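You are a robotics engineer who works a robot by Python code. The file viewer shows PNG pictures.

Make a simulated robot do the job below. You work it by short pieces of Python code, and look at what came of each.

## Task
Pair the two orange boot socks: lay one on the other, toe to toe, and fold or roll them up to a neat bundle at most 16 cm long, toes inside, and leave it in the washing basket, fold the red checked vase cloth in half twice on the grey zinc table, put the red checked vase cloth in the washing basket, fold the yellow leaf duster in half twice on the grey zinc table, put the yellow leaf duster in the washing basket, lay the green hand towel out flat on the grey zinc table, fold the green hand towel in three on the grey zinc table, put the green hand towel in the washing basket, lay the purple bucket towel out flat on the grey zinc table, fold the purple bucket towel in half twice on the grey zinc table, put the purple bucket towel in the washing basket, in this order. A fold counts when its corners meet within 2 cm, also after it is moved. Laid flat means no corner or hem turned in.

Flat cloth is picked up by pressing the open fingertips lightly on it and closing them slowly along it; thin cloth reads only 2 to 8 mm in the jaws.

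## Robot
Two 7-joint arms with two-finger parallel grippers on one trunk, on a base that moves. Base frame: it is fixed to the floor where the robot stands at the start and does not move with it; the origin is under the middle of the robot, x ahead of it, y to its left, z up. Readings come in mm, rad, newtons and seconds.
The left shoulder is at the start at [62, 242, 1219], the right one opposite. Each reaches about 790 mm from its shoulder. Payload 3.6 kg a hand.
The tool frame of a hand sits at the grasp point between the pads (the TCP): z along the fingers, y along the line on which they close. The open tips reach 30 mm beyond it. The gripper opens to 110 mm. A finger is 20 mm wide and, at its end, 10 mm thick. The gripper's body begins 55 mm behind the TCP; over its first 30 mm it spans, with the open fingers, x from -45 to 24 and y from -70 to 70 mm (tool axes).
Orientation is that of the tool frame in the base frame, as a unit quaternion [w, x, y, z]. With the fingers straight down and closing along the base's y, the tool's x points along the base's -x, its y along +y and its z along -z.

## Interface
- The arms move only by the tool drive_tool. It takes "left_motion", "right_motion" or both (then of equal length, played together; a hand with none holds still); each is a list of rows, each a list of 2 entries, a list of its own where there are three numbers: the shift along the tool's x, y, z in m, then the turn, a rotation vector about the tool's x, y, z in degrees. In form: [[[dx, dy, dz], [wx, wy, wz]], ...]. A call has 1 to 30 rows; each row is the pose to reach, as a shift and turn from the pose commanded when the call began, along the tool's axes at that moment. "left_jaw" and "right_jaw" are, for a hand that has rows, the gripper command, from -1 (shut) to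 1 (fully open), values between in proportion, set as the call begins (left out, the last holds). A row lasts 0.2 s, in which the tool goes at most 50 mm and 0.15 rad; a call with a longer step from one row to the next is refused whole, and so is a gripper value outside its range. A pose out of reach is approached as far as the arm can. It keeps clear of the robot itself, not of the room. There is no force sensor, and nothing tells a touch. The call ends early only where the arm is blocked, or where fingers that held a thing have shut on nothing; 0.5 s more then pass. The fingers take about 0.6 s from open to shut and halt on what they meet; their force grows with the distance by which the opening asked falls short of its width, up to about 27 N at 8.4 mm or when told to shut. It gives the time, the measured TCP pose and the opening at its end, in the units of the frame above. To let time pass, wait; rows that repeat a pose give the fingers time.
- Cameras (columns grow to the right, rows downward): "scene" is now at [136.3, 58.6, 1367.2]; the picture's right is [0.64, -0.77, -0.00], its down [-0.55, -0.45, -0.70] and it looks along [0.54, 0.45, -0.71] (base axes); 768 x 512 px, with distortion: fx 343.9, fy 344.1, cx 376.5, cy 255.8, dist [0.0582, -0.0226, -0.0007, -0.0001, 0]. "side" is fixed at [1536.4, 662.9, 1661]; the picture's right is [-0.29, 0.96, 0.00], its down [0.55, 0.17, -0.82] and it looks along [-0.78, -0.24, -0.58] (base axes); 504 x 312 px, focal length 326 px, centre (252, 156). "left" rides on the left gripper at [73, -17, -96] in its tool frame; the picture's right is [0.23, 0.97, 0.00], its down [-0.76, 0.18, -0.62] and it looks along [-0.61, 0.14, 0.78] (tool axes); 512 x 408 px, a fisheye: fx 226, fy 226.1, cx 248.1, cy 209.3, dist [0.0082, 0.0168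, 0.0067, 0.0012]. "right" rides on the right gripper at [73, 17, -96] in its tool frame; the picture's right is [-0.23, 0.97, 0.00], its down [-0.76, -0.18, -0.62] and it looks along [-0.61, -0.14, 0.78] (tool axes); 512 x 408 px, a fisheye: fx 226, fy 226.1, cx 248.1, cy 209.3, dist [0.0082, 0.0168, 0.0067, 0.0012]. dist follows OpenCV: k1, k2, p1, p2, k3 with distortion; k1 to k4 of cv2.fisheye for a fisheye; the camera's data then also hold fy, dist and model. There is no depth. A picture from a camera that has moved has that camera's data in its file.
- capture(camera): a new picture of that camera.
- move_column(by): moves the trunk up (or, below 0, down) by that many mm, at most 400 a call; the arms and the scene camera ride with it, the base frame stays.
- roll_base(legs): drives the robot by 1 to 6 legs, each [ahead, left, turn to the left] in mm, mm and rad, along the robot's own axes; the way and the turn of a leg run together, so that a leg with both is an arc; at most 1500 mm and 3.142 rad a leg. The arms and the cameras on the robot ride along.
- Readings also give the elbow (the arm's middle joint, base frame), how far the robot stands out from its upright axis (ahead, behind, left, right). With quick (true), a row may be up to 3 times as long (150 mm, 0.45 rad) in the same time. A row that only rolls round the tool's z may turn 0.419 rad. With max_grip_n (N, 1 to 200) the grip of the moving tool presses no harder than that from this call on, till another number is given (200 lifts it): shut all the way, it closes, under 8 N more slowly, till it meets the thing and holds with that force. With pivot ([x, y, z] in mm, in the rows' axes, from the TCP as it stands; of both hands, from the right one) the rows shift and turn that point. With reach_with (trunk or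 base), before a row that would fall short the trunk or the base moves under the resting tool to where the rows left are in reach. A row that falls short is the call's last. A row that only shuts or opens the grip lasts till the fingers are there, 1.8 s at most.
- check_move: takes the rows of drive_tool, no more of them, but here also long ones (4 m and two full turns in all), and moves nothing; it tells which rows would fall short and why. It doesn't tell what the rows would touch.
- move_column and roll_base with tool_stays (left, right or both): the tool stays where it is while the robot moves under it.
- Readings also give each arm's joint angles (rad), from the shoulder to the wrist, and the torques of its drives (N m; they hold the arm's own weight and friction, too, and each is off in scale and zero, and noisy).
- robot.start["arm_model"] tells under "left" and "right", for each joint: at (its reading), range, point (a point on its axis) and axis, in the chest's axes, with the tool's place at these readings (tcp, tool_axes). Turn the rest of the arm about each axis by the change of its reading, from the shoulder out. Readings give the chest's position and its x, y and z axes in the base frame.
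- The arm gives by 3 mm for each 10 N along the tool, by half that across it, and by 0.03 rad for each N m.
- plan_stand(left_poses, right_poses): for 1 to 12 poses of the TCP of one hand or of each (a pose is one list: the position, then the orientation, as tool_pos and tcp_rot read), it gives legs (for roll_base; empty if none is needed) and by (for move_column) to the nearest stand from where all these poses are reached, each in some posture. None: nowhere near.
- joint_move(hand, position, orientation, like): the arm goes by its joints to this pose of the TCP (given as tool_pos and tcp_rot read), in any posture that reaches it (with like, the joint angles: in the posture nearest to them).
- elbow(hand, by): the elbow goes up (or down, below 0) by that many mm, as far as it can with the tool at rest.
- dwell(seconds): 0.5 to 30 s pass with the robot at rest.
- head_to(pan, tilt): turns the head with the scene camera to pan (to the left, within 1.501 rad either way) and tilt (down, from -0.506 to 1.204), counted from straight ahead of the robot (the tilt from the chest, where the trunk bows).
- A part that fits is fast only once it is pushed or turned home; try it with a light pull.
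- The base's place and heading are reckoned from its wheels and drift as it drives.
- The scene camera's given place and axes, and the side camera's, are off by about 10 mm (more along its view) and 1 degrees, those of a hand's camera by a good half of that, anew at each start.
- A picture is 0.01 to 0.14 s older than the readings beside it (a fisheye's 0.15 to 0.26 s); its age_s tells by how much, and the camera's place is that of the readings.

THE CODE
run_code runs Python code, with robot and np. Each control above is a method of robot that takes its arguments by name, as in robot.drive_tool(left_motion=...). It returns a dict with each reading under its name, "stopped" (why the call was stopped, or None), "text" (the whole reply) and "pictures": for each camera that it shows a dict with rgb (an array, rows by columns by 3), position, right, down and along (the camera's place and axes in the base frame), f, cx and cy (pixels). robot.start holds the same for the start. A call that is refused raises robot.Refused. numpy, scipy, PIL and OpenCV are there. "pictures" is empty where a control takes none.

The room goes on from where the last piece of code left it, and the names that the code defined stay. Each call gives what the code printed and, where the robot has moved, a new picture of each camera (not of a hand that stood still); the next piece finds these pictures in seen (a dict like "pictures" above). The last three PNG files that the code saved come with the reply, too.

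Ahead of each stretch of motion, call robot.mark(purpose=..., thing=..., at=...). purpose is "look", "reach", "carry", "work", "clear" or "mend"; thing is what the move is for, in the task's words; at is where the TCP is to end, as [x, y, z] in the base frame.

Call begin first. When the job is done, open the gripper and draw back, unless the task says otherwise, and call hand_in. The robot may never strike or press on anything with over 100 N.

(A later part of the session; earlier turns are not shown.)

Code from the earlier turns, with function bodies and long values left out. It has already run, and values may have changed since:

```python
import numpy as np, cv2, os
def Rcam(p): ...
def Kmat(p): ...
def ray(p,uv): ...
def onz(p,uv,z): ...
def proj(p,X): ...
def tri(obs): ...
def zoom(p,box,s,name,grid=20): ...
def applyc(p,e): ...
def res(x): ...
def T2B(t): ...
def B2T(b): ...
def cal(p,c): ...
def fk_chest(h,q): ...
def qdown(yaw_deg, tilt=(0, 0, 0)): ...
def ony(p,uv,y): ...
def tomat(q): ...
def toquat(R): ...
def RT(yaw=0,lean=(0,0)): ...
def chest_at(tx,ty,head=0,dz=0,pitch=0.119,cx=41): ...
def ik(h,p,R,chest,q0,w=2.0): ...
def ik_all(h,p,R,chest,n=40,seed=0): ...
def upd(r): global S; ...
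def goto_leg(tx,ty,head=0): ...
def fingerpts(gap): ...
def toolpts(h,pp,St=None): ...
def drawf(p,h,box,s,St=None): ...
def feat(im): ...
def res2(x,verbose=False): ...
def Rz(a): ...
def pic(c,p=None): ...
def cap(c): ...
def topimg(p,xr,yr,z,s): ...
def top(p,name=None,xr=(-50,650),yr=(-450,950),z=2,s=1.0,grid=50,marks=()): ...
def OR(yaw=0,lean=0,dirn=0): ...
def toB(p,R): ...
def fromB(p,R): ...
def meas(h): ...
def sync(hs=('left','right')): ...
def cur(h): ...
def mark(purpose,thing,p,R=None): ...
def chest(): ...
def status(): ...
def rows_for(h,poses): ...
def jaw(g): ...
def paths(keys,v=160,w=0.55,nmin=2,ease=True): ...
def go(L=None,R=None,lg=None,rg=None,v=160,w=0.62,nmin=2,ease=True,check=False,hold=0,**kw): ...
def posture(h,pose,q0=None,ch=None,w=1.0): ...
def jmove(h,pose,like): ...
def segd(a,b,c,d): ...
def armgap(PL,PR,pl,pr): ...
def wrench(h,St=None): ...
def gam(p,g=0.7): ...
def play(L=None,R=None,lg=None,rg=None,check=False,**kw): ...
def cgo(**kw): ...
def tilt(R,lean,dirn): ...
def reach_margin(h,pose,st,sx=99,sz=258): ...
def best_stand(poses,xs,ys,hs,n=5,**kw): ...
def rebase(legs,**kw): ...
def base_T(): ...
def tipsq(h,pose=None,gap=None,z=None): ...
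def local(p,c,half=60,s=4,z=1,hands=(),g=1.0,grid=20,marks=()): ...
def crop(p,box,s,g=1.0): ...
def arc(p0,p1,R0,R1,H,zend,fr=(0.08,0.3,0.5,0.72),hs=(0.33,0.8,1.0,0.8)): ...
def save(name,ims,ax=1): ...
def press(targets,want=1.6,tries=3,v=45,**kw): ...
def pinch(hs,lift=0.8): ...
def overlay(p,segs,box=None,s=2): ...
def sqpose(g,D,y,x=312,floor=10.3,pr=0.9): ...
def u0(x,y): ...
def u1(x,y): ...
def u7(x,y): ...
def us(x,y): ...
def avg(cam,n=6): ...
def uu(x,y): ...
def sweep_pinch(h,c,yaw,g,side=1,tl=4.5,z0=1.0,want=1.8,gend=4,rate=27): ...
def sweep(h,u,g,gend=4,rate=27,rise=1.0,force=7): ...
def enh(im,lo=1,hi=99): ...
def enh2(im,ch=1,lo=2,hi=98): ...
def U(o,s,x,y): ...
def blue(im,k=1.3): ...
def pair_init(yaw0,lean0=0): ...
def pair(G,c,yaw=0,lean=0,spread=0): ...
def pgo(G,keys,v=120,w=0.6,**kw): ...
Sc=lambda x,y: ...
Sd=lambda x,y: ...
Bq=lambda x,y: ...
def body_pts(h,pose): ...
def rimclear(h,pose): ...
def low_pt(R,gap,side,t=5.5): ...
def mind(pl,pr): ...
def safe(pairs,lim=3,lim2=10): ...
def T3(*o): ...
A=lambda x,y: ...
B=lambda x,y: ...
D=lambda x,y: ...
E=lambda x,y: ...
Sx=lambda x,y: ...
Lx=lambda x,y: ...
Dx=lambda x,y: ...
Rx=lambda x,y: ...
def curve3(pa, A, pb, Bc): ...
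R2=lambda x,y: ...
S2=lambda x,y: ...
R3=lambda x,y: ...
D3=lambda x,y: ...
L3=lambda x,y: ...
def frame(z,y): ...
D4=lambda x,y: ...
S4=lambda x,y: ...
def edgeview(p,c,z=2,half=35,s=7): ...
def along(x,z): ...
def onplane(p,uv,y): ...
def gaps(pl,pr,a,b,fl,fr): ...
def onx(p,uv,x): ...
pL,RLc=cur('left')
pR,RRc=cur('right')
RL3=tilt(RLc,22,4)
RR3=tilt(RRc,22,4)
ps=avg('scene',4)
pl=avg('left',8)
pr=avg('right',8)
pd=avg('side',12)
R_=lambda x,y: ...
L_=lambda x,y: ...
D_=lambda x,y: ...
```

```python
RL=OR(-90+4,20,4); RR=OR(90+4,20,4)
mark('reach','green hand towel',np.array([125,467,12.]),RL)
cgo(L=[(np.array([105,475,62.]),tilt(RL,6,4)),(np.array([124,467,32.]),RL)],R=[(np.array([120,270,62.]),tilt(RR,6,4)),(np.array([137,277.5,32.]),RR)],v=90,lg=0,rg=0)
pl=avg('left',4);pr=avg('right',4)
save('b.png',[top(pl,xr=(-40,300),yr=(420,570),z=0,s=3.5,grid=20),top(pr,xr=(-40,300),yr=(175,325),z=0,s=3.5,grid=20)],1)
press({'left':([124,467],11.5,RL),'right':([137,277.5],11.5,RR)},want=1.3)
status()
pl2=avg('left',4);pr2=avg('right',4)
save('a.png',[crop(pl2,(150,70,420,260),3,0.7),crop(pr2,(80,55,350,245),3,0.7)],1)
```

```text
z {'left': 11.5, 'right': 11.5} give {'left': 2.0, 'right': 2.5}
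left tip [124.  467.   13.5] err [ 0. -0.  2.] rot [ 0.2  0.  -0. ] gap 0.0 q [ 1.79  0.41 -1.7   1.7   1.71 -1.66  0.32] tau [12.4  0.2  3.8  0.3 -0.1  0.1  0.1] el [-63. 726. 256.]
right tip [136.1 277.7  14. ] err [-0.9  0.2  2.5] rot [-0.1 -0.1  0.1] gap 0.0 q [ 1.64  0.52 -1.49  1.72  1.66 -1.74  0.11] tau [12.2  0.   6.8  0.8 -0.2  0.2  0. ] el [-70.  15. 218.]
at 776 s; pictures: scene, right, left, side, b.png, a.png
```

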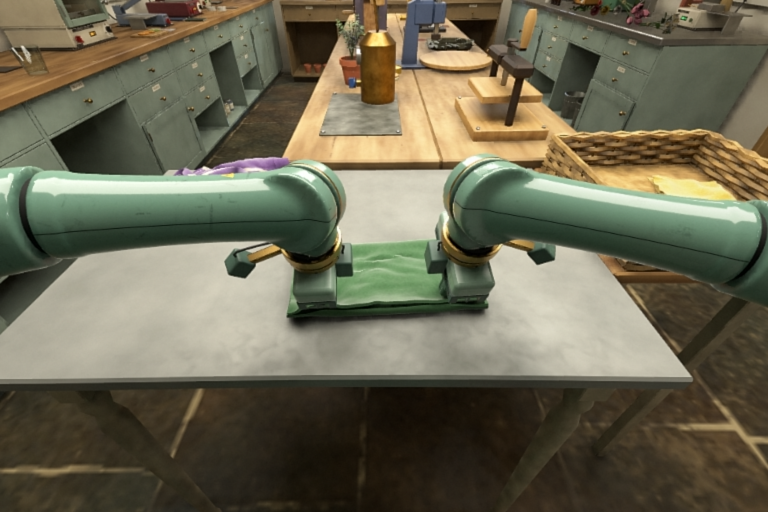

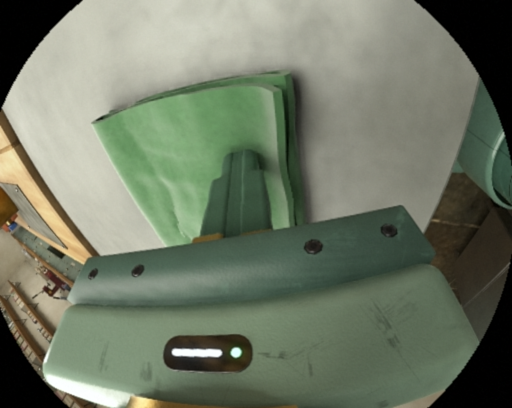

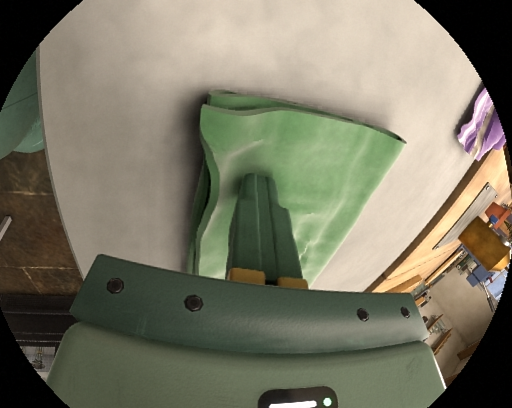

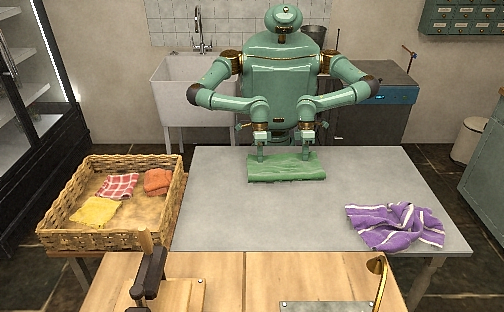

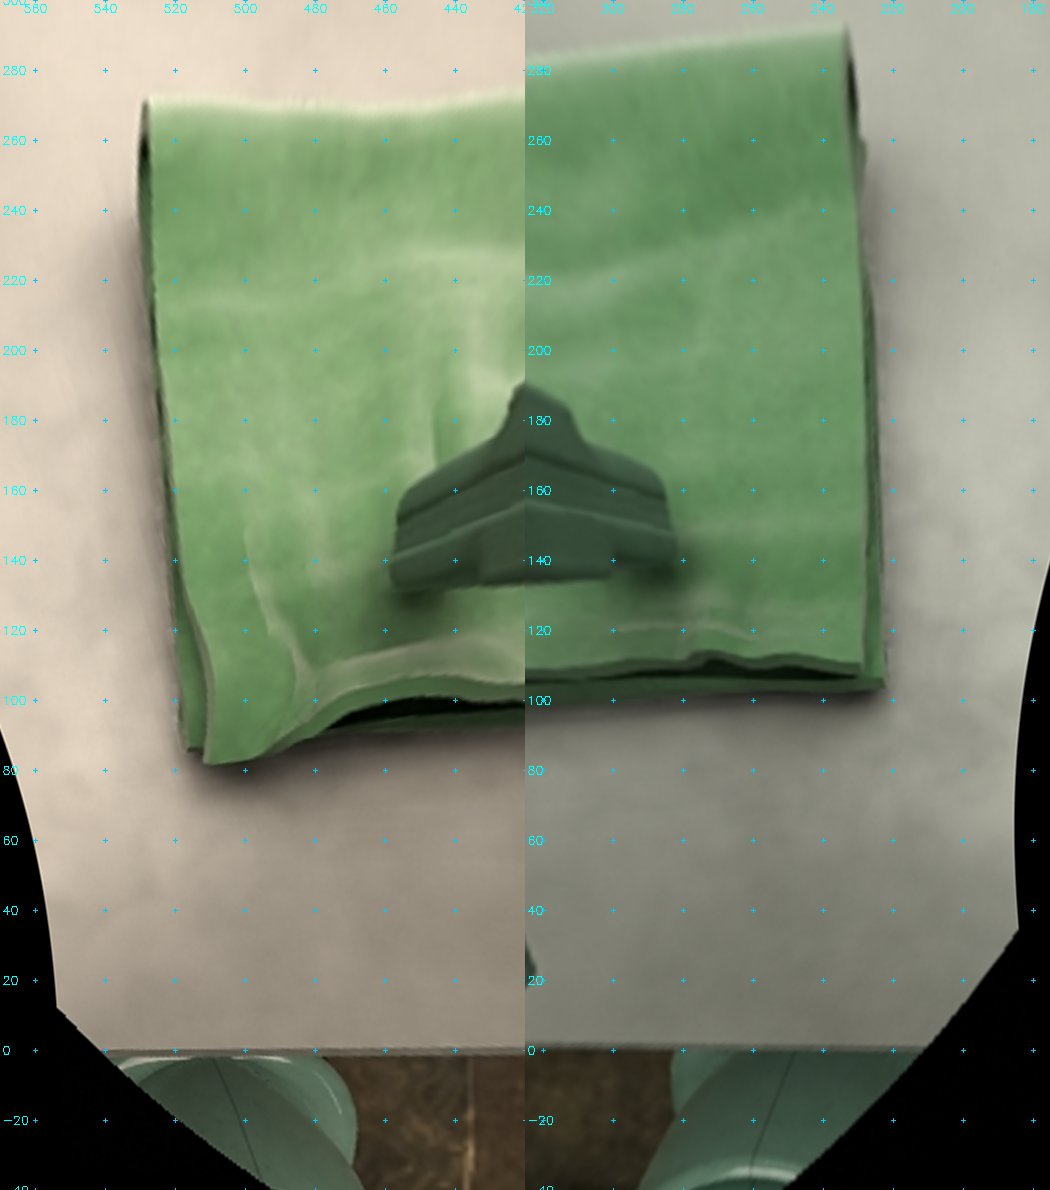

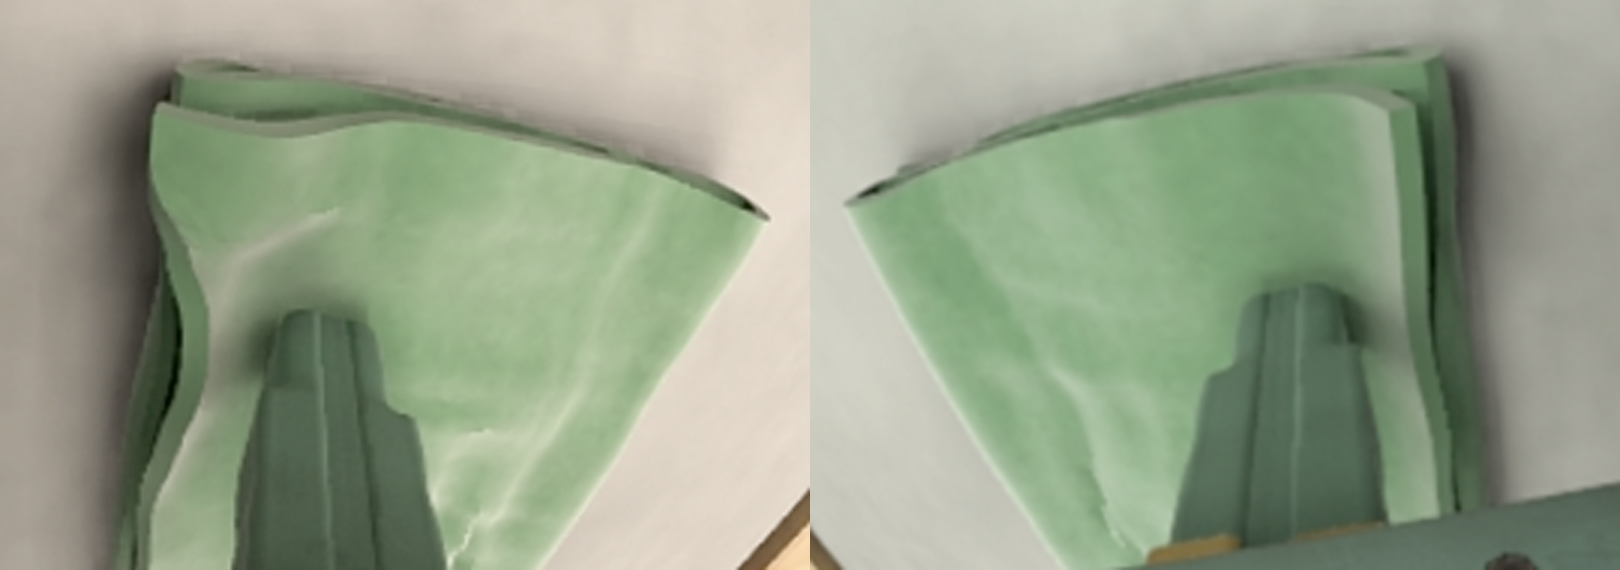

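```python
RL0=OR(-90,20,0); RR0=OR(90,20,0)
mark('carry','green hand towel',np.array([10,464,12.3]),RL0)
cgo(L=[(np.array([118,467,12.2]),RL),(np.array([10.5,464,12.2]),RL0)],R=[(np.array([130,277.2,12.6]),RR),(np.array([10.5,274,12.6]),RR0)],v=90)
status()
pl=avg('left',4);pr=avg('right',4); ps=avg('scene',4)
save('a.png',[crop(pl,(150,70,420,260),3,0.7),crop(pr,(80,55,350,245),3,0.7)],1)
save('b.png',[top(pl,xr=(-60,200),yr=(420,570),z=8,s=3.5,grid=20),top(pr,xr=(-60,200),yr=(175,325),z=8,s=3.5,grid=20)],1)
```

```text
left tip [ 10.4 463.1  13.7] err [-0.1 -0.9  1.5] rot [ 0.2 -0.4 -0.1] gap 0.0 q [ 1.86  0.48 -1.78  2.15  1.7  -1.73  0.67] tau [10.5  0.7  3.5  1.2  0.   0.2  0. ] el [-71. 747. 273.]
right tip [ 10.  273.4  14. ] err [-0.5 -0.6  1.4] rot [-0.2 -0.2  0.1] gap 0.0 q [ 1.71  0.63 -1.62  2.23  1.71 -1.88  0.65] tau [11.5 -0.8  6.5 -0.1 -0.2  0.  -0.1] el [-83. -15. 236.]
at 779 s; pictures: scene, right, left, side, a.png, b.png
```

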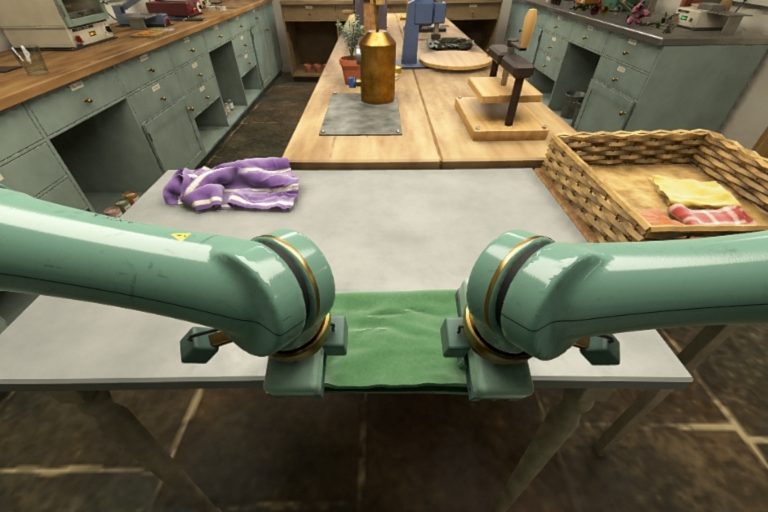

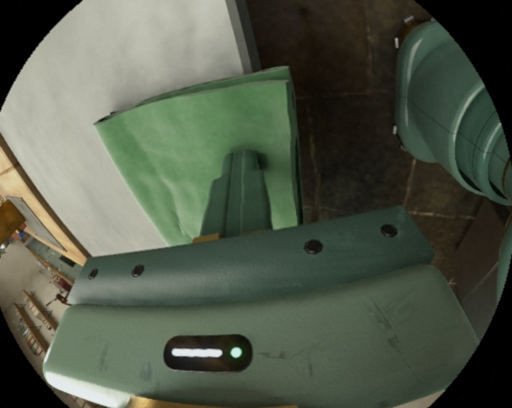

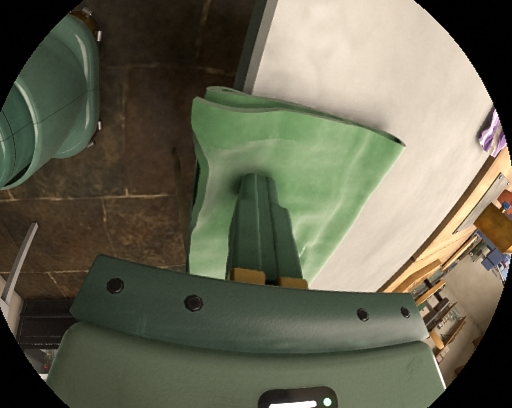

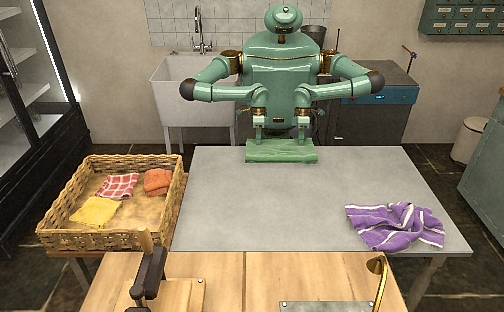

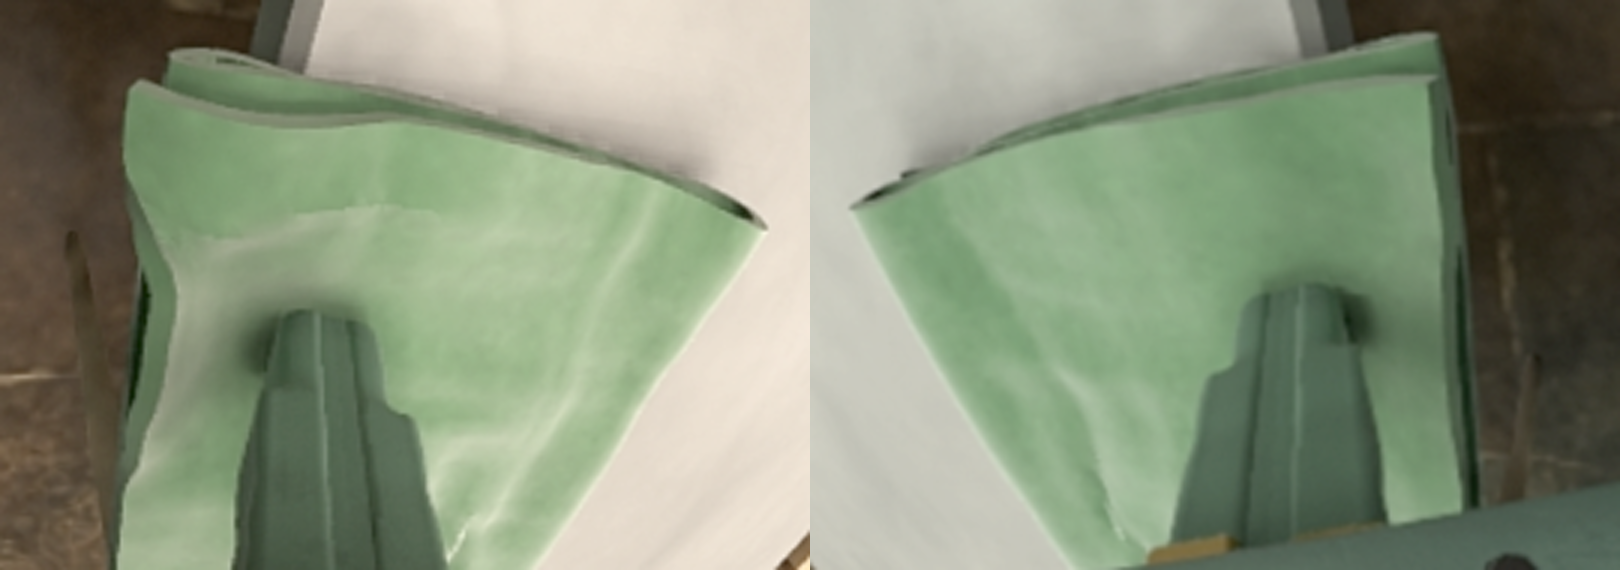

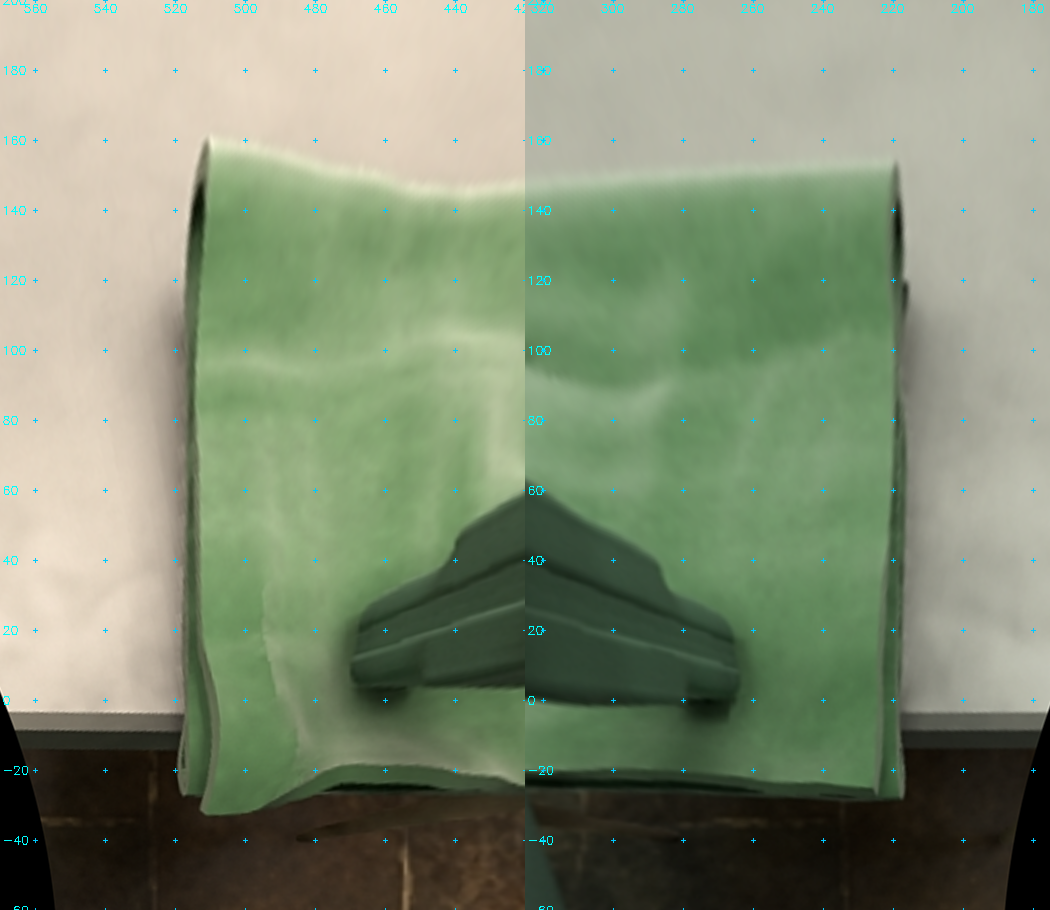

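```python
def both(keys,yl=464,yr=274):
    return dict(L=[(np.array([x,yl,z],float),OR(-90,l,0)) for x,z,l in keys],R=[(np.array([x,yr,z],float),OR(90,l,0)) for x,z,l in keys])
k2=[(-20,38,25),(-17,15,40),(-9,4,51),(0,7,55)]
t=go(check=True,**both([(5,32,20),(-10,43,22)]+k2),v=100)
mark('reach','green hand towel',np.array([0,464,7.]),OR(-90,55,0))
cgo(**both([(6,32,20),(-10,43,22)]),v=110)
cgo(**both(k2),v=100,lg=64,rg=64)
status()
pl=avg('left',4);pr=avg('right',4)
save('a.png',[crop(pl,(130,50,400,280),3,0.7),crop(pr,(100,40,370,270),3,0.7)],1)
```

```text
left tip [ -0.3 463.4   6.8] err [-0.3 -0.6 -0.2] rot [ 0.3 -0.2  0.3] gap 64.2 q [ 1.84  0.27 -2.15  2.4   1.22 -2.23  1.51] tau [10.4  0.6  3.3  2.2 -0.5 -0.7  0.1] el [-52. 688. 260.]
right tip [ -0.6 273.8   8. ] err [-0.6 -0.2  1. ] rot [ 0.1 -0.2  0.3] gap 64.2 q [ 1.62  0.52 -2.    2.49  1.08 -2.34  1.3 ] tau [ 9.9  0.2  5.4  2.2 -0.9 -0.6 -0. ] el [-74.  13. 200.]
at 781 s; pictures: scene, right, left, side, a.png
```

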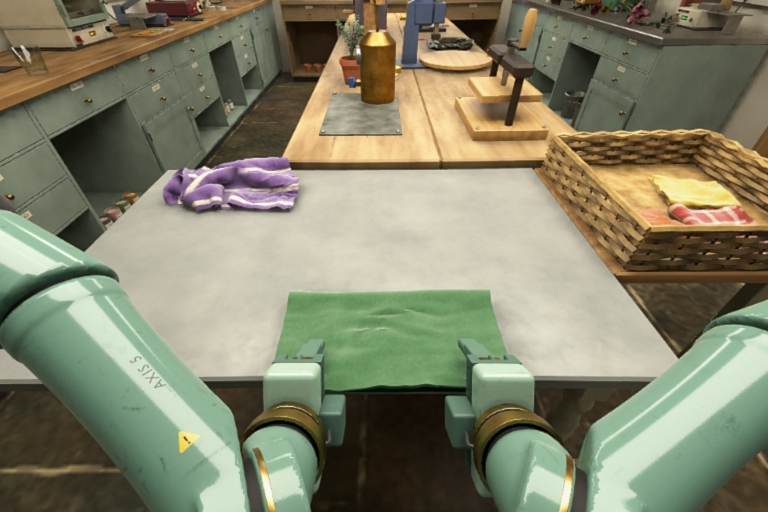

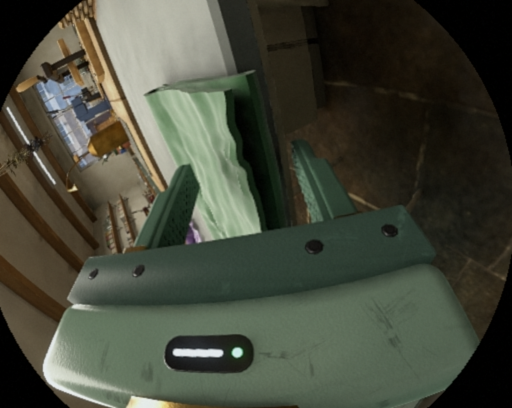

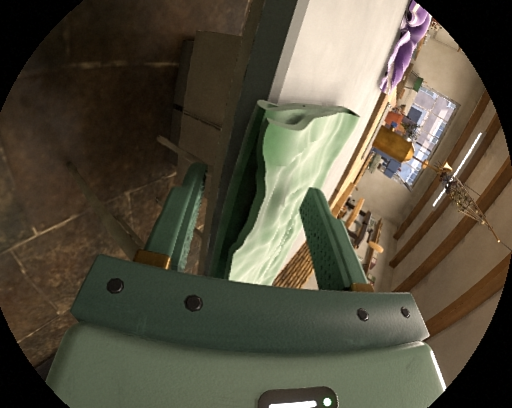

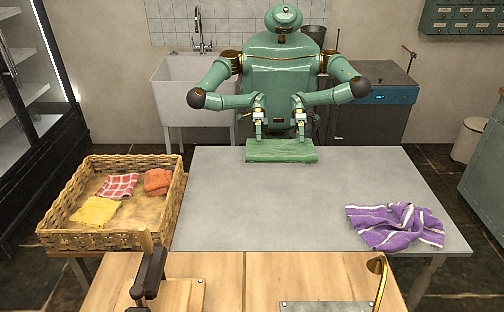

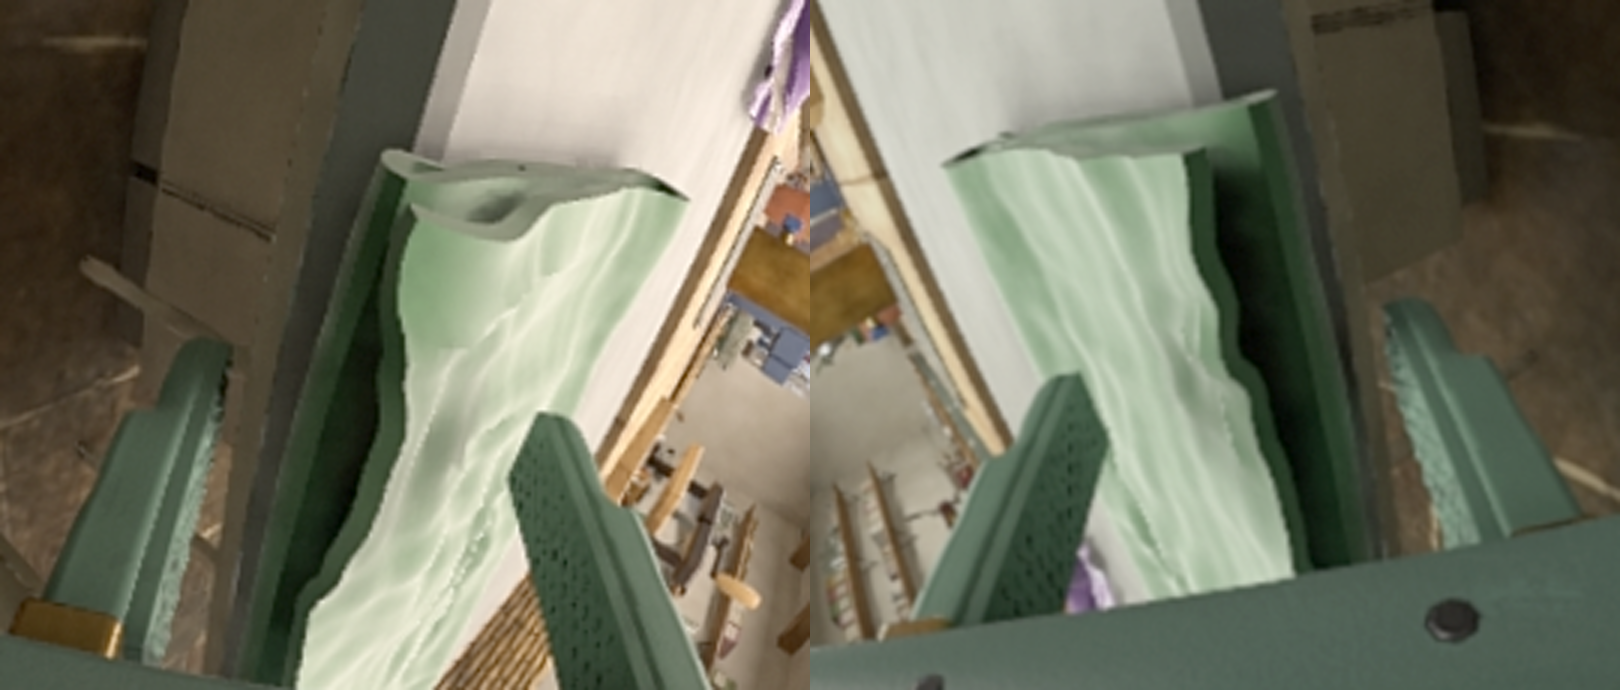

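```python
b=both([(-1,8.5,55)])
play(L=b['L']*3,R=b['R']*3,lg=26,rg=26,max_grip_n=22)
play(L=b['L'],R=b['R'],lg=0,rg=0,max_grip_n=22)
status()
pl=avg('left',4);pr=avg('right',4)
save('a.png',[crop(pl,(170,70,400,250),3.6,0.7),crop(pr,(110,50,340,230),3.6,0.7)],1)
```

```text
left tip [ -1.4 463.2   9.2] err [-0.4 -0.8  0.7] rot [ 0.1 -0.3  0.1] gap 8.1 q [ 1.85  0.27 -2.15  2.41  1.23 -2.24  1.51] tau [ 9.7  0.2  2.8  2.9 -0.1 -0.1  0.1] el [-52. 688. 261.]
right tip [ -2.  274.1   9.1] err [-1.   0.1  0.6] rot [-0.  -0.3 -0.1] gap 14.3 q [ 1.61  0.52 -1.99  2.49  1.1  -2.37  1.32] tau [ 9.6 -0.6  5.2  1.9 -0.6 -0.4  0. ] el [-74.  14. 198.]
at 784 s; pictures: scene, right, left, side, a.png
```

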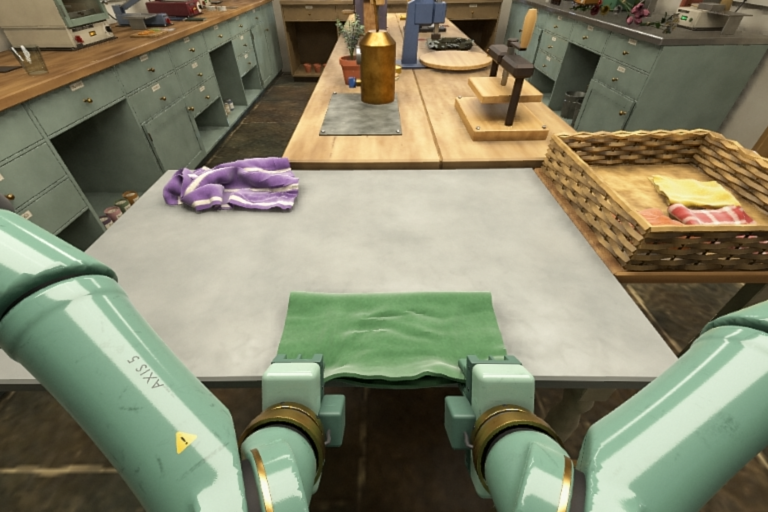

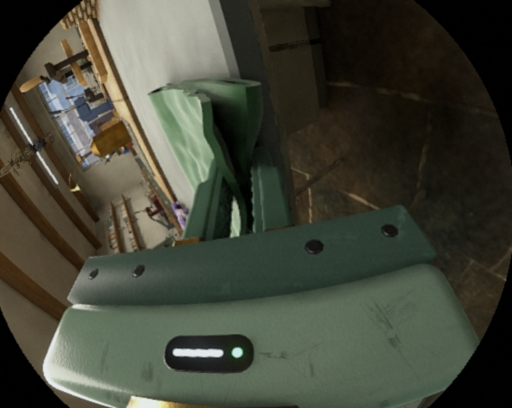

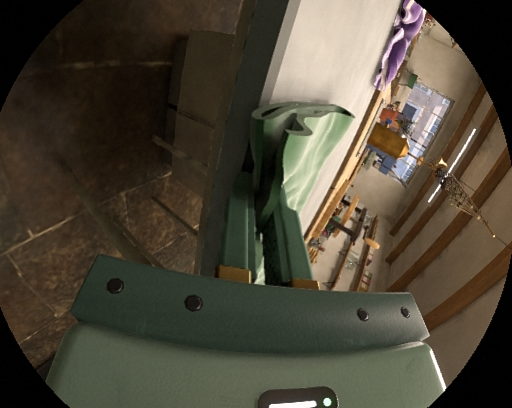

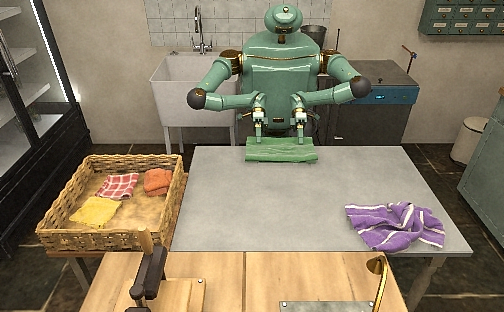

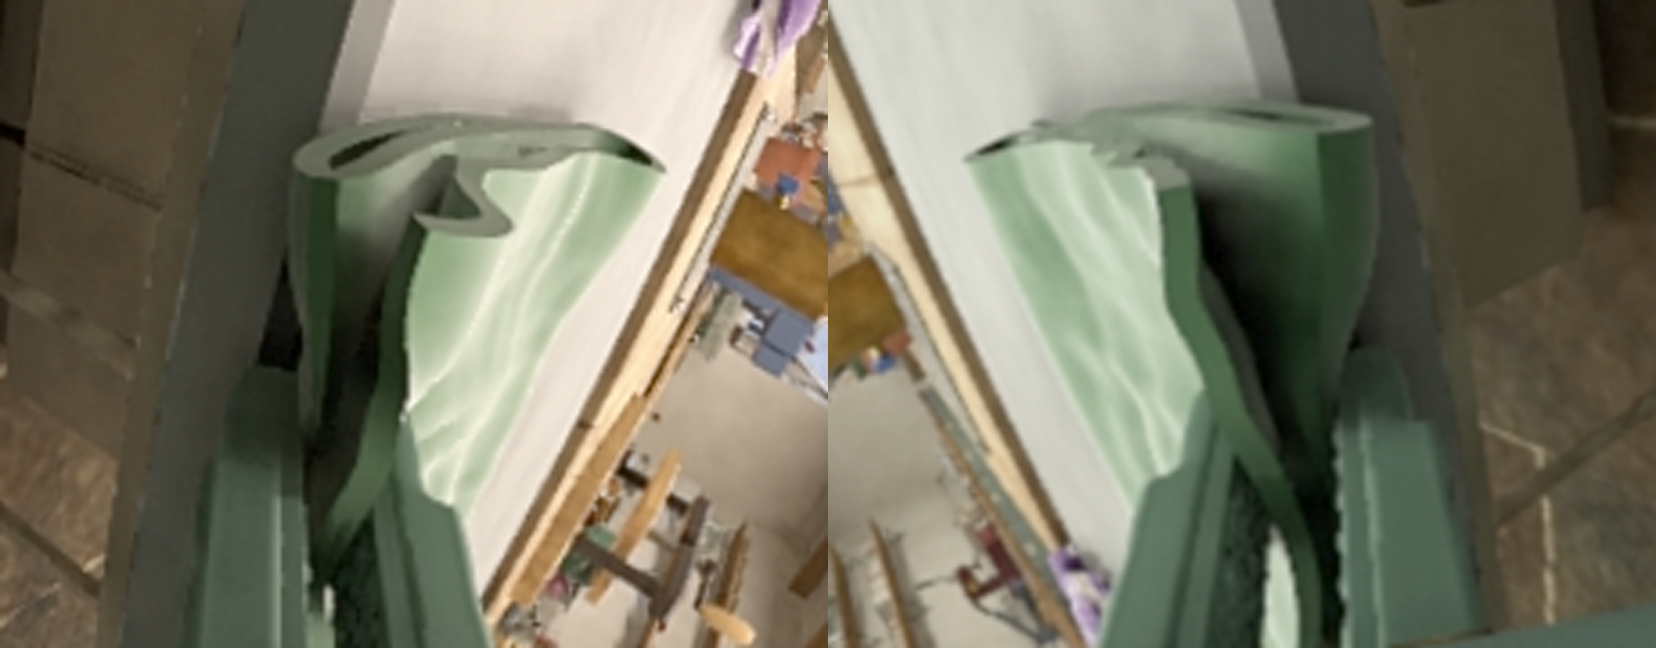

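```python
mark('carry','green hand towel',np.array([487,-170,25.]),OR(-180,-25,-90))
cgo(**both([(0,22,54),(18,55,45)]),v=70)
status()
pl=avg('left',4);pr=avg('right',4); ps=avg('scene',4)
save('a.png',[crop(pl,(170,50,400,280),3.6,0.55),crop(pr,(110,30,340,260),3.6,0.55)],1)
save('b.png',[crop(ps,(260,270,530,400),6,0.6)],1)
```

```text
left tip [ 17.9 463.7  55.4] err [-0.1 -0.3  0.4] rot [-0.1 -0.2 -0.1] gap 7.3 q [ 1.97  0.41 -1.93  2.38  1.39 -1.94  1.11] tau [10.8  0.6  3.7  1.  -0.5 -0.6  0.1] el [-68. 728. 305.]
right tip [ 17.  273.8  55.7] err [-1.  -0.2  0.7] rot [-0.1 -0.1 -0.1] gap 14.0 q [ 1.79  0.59 -1.78  2.46  1.39 -2.1   1.04] tau [10.6 -0.8  6.1  0.4 -0.8 -0.5  0. ] el [-77.  -5. 254.]
at 786 s; pictures: scene, right, left, side, a.png, b.png
```

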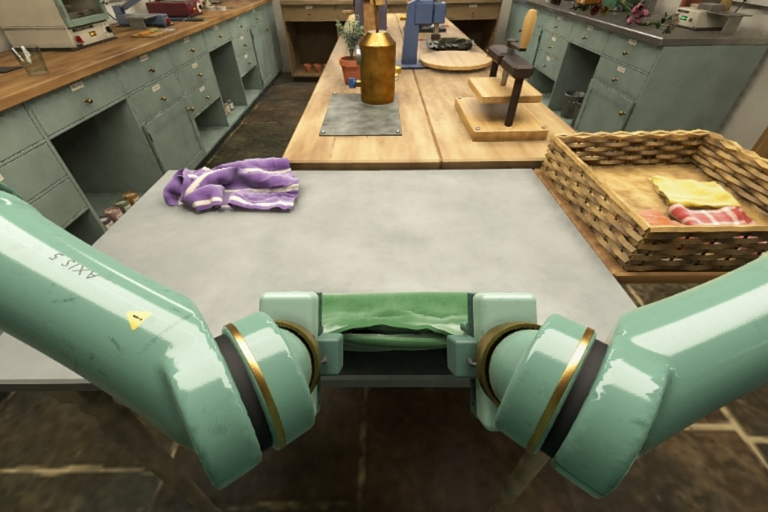

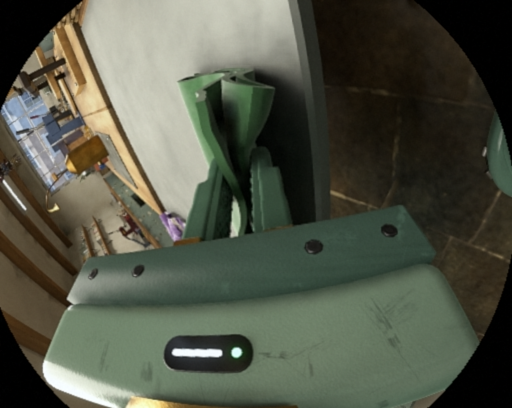

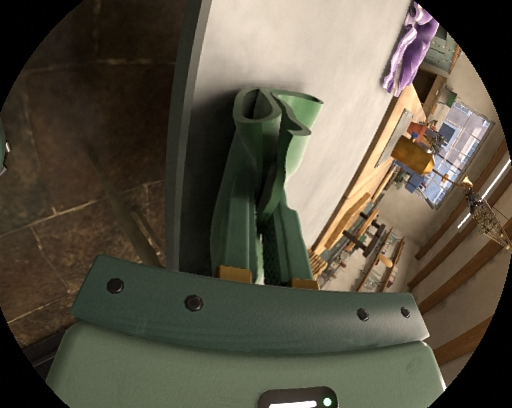

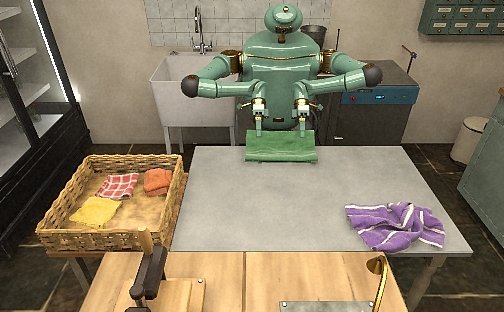

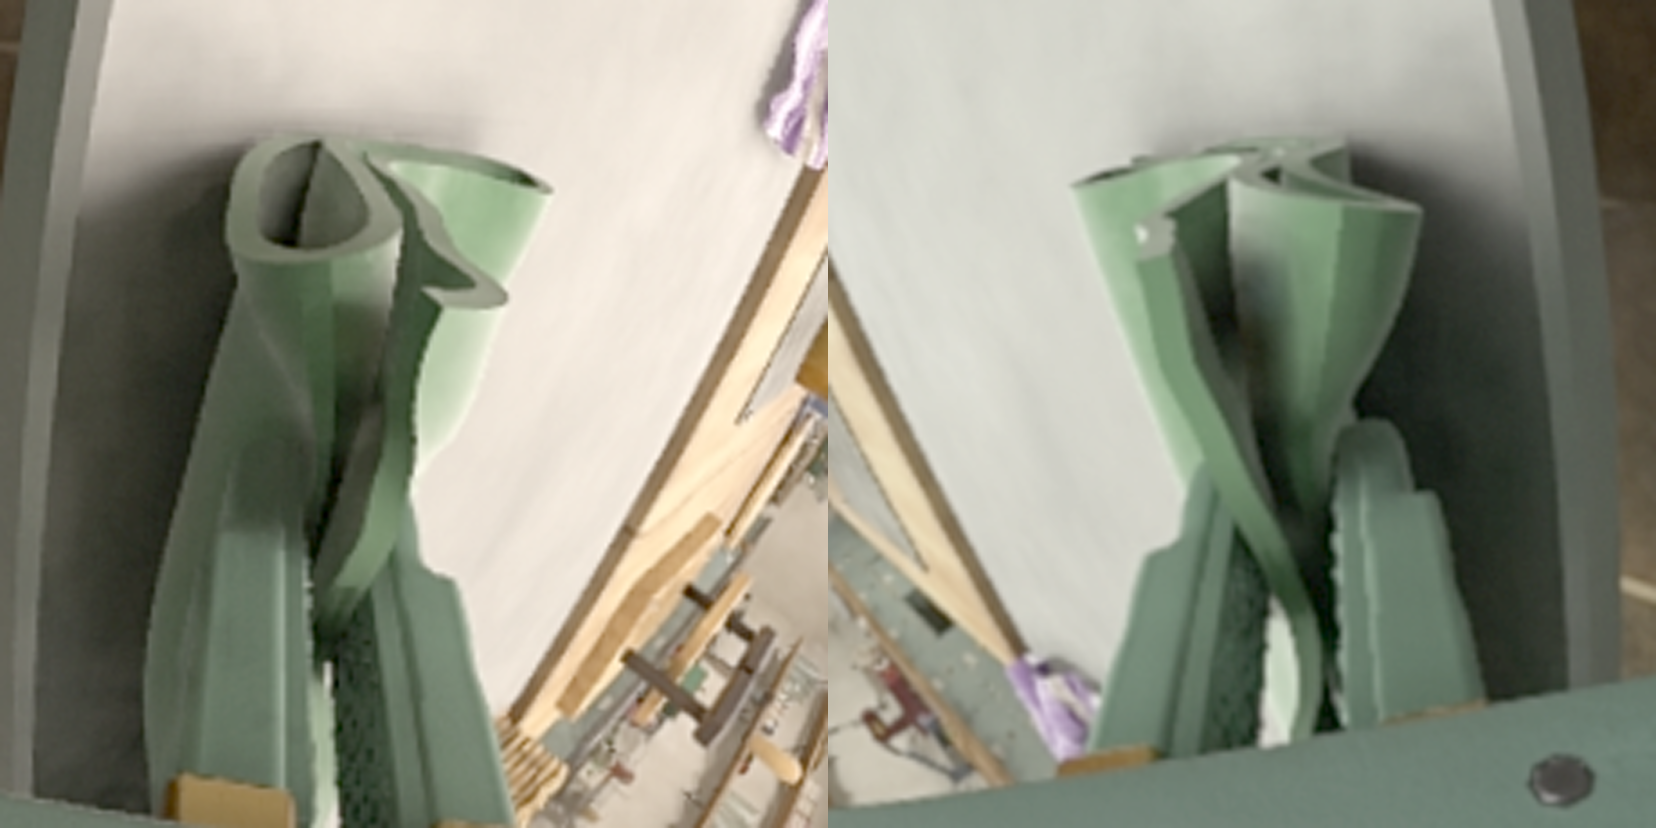

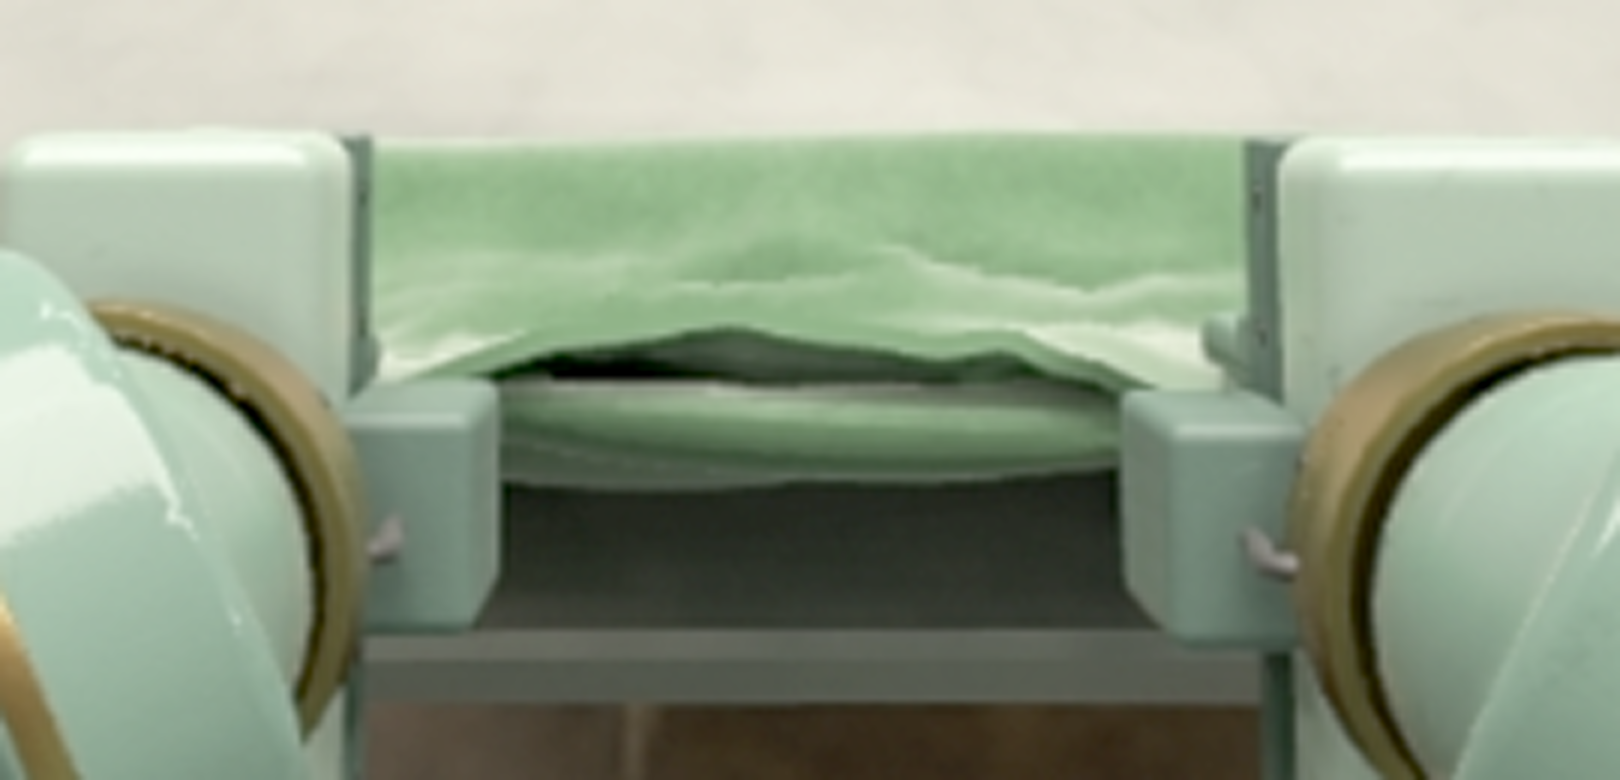

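```python
G,c0=pair_init(0,45)
print(G['d'])
def gk(y,z,lean,dzn=0,cx=392,yaw=-90):
    l,r=pair(G,(cx,y,z),yaw,lean,0); return (l[0],l[1]),(r[0]+[0,0,dzn],r[1])
keys=[gk(-45,255,0),gk(-45,160,-5,30),gk(-95,150,-12,30),gk(-150,80,-20,25),gk(-190,25,-28,12),gk(-222,40,-28,10)]
best=[]
for bx in range(-130,-39,10):
  for by in range(-330,-199,10):
    if np.hypot(bx,by)<240 or (bx>-60): continue
    for hd in range(-15,26,5):
      m=min(min(reach_margin('left',k[0],(bx,by,hd)),reach_margin('right',k[1],(bx,by,hd))) for k in keys)
      best.append((round(m,1),bx,by,hd))
best.sort(reverse=True); print(best[:12]); print([b for b in best if b[1]<=-90][:6]); print([b for b in best if b[3]==0][:6])
safe(keys)
```

```text
[ 0. 95.  0.]
[(np.float64(-23.2), -70, -310, 20), (np.float64(-25.3), -80, -280, 15), (np.float64(-26.9), -70, -260, 15), (np.float64(-27.7), -80, -320, 20), (np.float64(-27.8), -80, -330, 20), (np.float64(-28.0), -90, -250, 10), (np.float64(-29.1), -90, -290, 15), (np.float64(-29.3), -60, -240, 15), (np.float64(-30.3), -80, -270, 15), (np.float64(-30.7), -80, -230, 10), (np.float64(-31.3), -100, -260, 10), (np.float64(-31.4), -100, -220, 5)]
[(np.float64(-28.0), -90, -250, 10), (np.float64(-29.1), -90, -290, 15), (np.float64(-31.3), -100, -260, 10), (np.float64(-31.4), -100, -220, 5), (np.float64(-31.6), -90, -300, 15), (np.float64(-33.4), -100, -300, 15)]
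[(np.float64(-46.6), -120, -310, 0), (np.float64(-48.0), -120, -210, 0), (np.float64(-49.7), -110, -320, 0), (np.float64(-51.7), -130, -310, 0), (np.float64(-53.2), -130, -210, 0), (np.float64(-54.6), -120, -320, 0)]
[(247, 340), (272, 365)] [(247, 340), (272, 365)] 100
[(154, 239), (176, 269)] [(184, 269), (206, 299)] 100
[(None, 220), (164, 257)] [(None, 250), (194, 287)] 100
[(None, 138), (89, 182)] [(None, 163), (114, 207)] 100
[(None, 70), (27, 120)] [(None, 82), (39, 132)] 100
[(None, 85), (42, 135)] [(None, 95), (52, 145)] 100
at 786 s; pictures: none, as the robot has not moved
```

```python
def rel(pose,stand):
    # pose (T frame) as seen from stand -> the same pose relative to the present base
    b=base_T(); p,R=pose; M=Rz(np.radians(b[2]-stand[2]))
    return M@(np.array(p,float)-[stand[0],stand[1],0])+[b[0],b[1],0], M@R
for st in [(-70,-260,15),(-90,-250,10),(-70,-230,7),(-70,-250,0)]:
    print(st,[(round(reach_margin('left',k[0],st)),round(reach_margin('right',k[1],st))) for k in keys])
def chk(st,keys,pre=[]):
    Ls=[rel(k[0],st) for k in keys]; Rs=[rel(k[1],st) for k in keys]
    Ls=[p[0] for p in pre]+Ls; Rs=[p[1] for p in pre]+Rs
    t=robot.check_move(left_motion=rows_for('left',Ls),right_motion=rows_for('right',Rs))['text']; print(st,t)
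pre=[pair(G,(60,369,200),0,10,0),pair(G,(30,450,250),-45,0,0)]
for st in [(-70,-260,15),(-90,-250,10),(-70,-230,7),(-70,-250,0)]: chk(st,keys,pre)
```

```text
(-70, -260, 15) [(21, 24), (48, 54), (37, 137), (-14, 80), (-11, 29), (-27, 8)]
(-90, -250, 10) [(23, -6), (50, 28), (38, 115), (11, 108), (-12, 61), (-28, 43)]
(-70, -230, 7) [(52, -3), (80, 27), (64, 111), (42, 93), (-47, 47), (-118, 29)]
(-70, -250, 0) [(82, -89), (113, -52), (101, 39), (82, 130), (49, 90), (27, 71)]
(-70, -260, 15) left hand would fall short: row 7, 8 (row 7: joint 2 at its end (1 is at the shoulder); short by 36.0 mm and 0.07 rad; no clear posture reaches the last pose from here; it does with the base 0.0 mm ahead and -100.0 to the left; it does with the tool turned by [-0.349, -0.349, -0.175] rad about the base axes; with reach_with the robot looks for a place from which the rows are in reach)
(-90, -250, 10) left hand would fall short: row 7, 8 (row 7: joint 2 at its end (1 is at the shoulder); short by 21.0 mm and 0.035 rad; no clear posture reaches the last pose from here; it does with the base 100.0 mm ahead and 0.0 to the left; it does with the tool turned by [0.052, -0.454, -0.244] rad about the base axes; with reach_with the robot looks for a place from which the rows are in reach)
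(-70, -230, 7) left hand would fall short: row 8 (row 8: joint 2 at its end (1 is at the shoulder); short by 27.0 mm and 0.0 rad; the last pose is in reach with the trunk moved by -100.0 mm; with reach_with the robot looks for a place from which the rows are in reach)
(-70, -250, 0) right hand would fall short: row 3 (row 3: joint 2, 5 at its end (1 is at the shoulder); short by 15.0 mm and 0.052 rad; another posture of the arm reaches the last pose; with reach_with the robot looks for a place from which the rows are in reach)
at 786 s; pictures: scene, side
```

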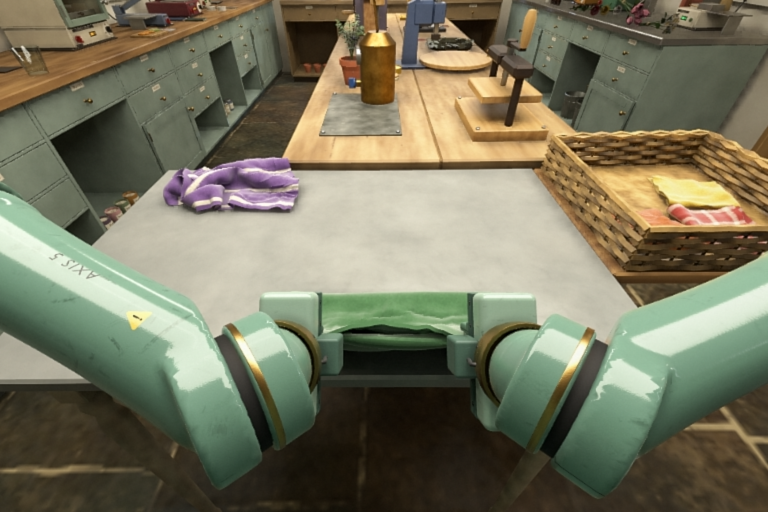

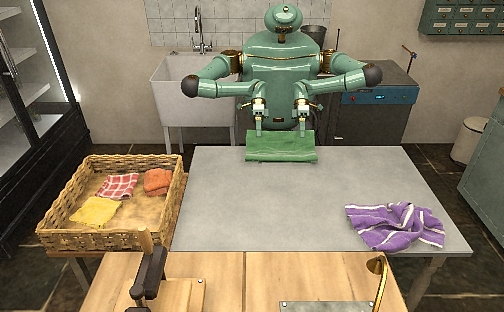

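```python
keys=[gk(-45,250,-20),gk(-45,160,-20,30),gk(-95,150,-20,30),gk(-150,80,-20,25),gk(-190,25,-22,12),gk(-222,42,-22,10)]
best=[]
for bx in range(-130,-39,10):
  for by in range(-330,-199,10):
    if np.hypot(bx,by)<240 or (bx>-60): continue
    for hd in range(-15,26,3):
      m=min(min(reach_margin('left',k[0],(bx,by,hd)),reach_margin('right',k[1],(bx,by,hd))) for k in keys)
      best.append((round(float(m),1),bx,by,hd))
best.sort(reverse=True); print(best[:12]); print([b for b in best if b[1]<=-90][:6]); print([b for b in best if b[3]==0][:6])
pre=[pair(G,(60,369,200),0,10,0),pair(G,(30,450,245),-45,-10,0)]
for st in [(-75,-250,0),(-85,-245,0),(-85,-265,3),(-100,-240,0)]: chk(st,keys,pre)
```

```text
[(28.8, -70, -230, 0), (28.1, -60, -250, 3), (26.5, -60, -240, 0), (25.6, -70, -240, 0), (24.6, -60, -260, 3), (24.5, -80, -240, 0), (24.2, -70, -260, 3), (23.3, -80, -260, 3), (23.0, -60, -280, 6), (22.6, -70, -280, 6), (22.1, -90, -240, 0), (21.7, -60, -300, 9)]
[(22.1, -90, -240, 0), (16.2, -100, -220, -3), (12.5, -90, -260, 3), (12.1, -90, -230, -3), (12.0, -100, -240, 0), (11.2, -90, -250, 0)]
[(28.8, -70, -230, 0), (26.5, -60, -240, 0), (25.6, -70, -240, 0), (24.5, -80, -240, 0), (22.1, -90, -240, 0), (19.8, -80, -230, 0)]
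(-75, -250, 0) left hand would fall short: row 2, 3 (row 2: joint 5 at its end (1 is at the shoulder); short by 14.0 mm and 0.175 rad; another posture of the arm reaches the last pose; with reach_with the robot looks for a place from which the rows are in reach)
(-85, -245, 0) left hand would fall short: row 2, 3 (row 2: joint 5 at its end (1 is at the shoulder); short by 14.0 mm and 0.175 rad; another posture of the arm reaches the last pose; with reach_with the robot looks for a place from which the rows are in reach)
(-85, -265, 3) left hand would fall short: row 2, 3 (row 2: joint 5 at its end (1 is at the shoulder); short by 14.0 mm and 0.175 rad; another posture of the arm reaches the last pose; with reach_with the robot looks for a place from which the rows are in reach)
(-100, -240, 0) left hand would fall short: row 2, 3 (row 2: joint 5 at its end (1 is at the shoulder); short by 14.0 mm and 0.175 rad; another posture of the arm reaches the last pose; with reach_with the robot looks for a place from which the rows are in reach)
at 786 s; pictures: scene, side
```

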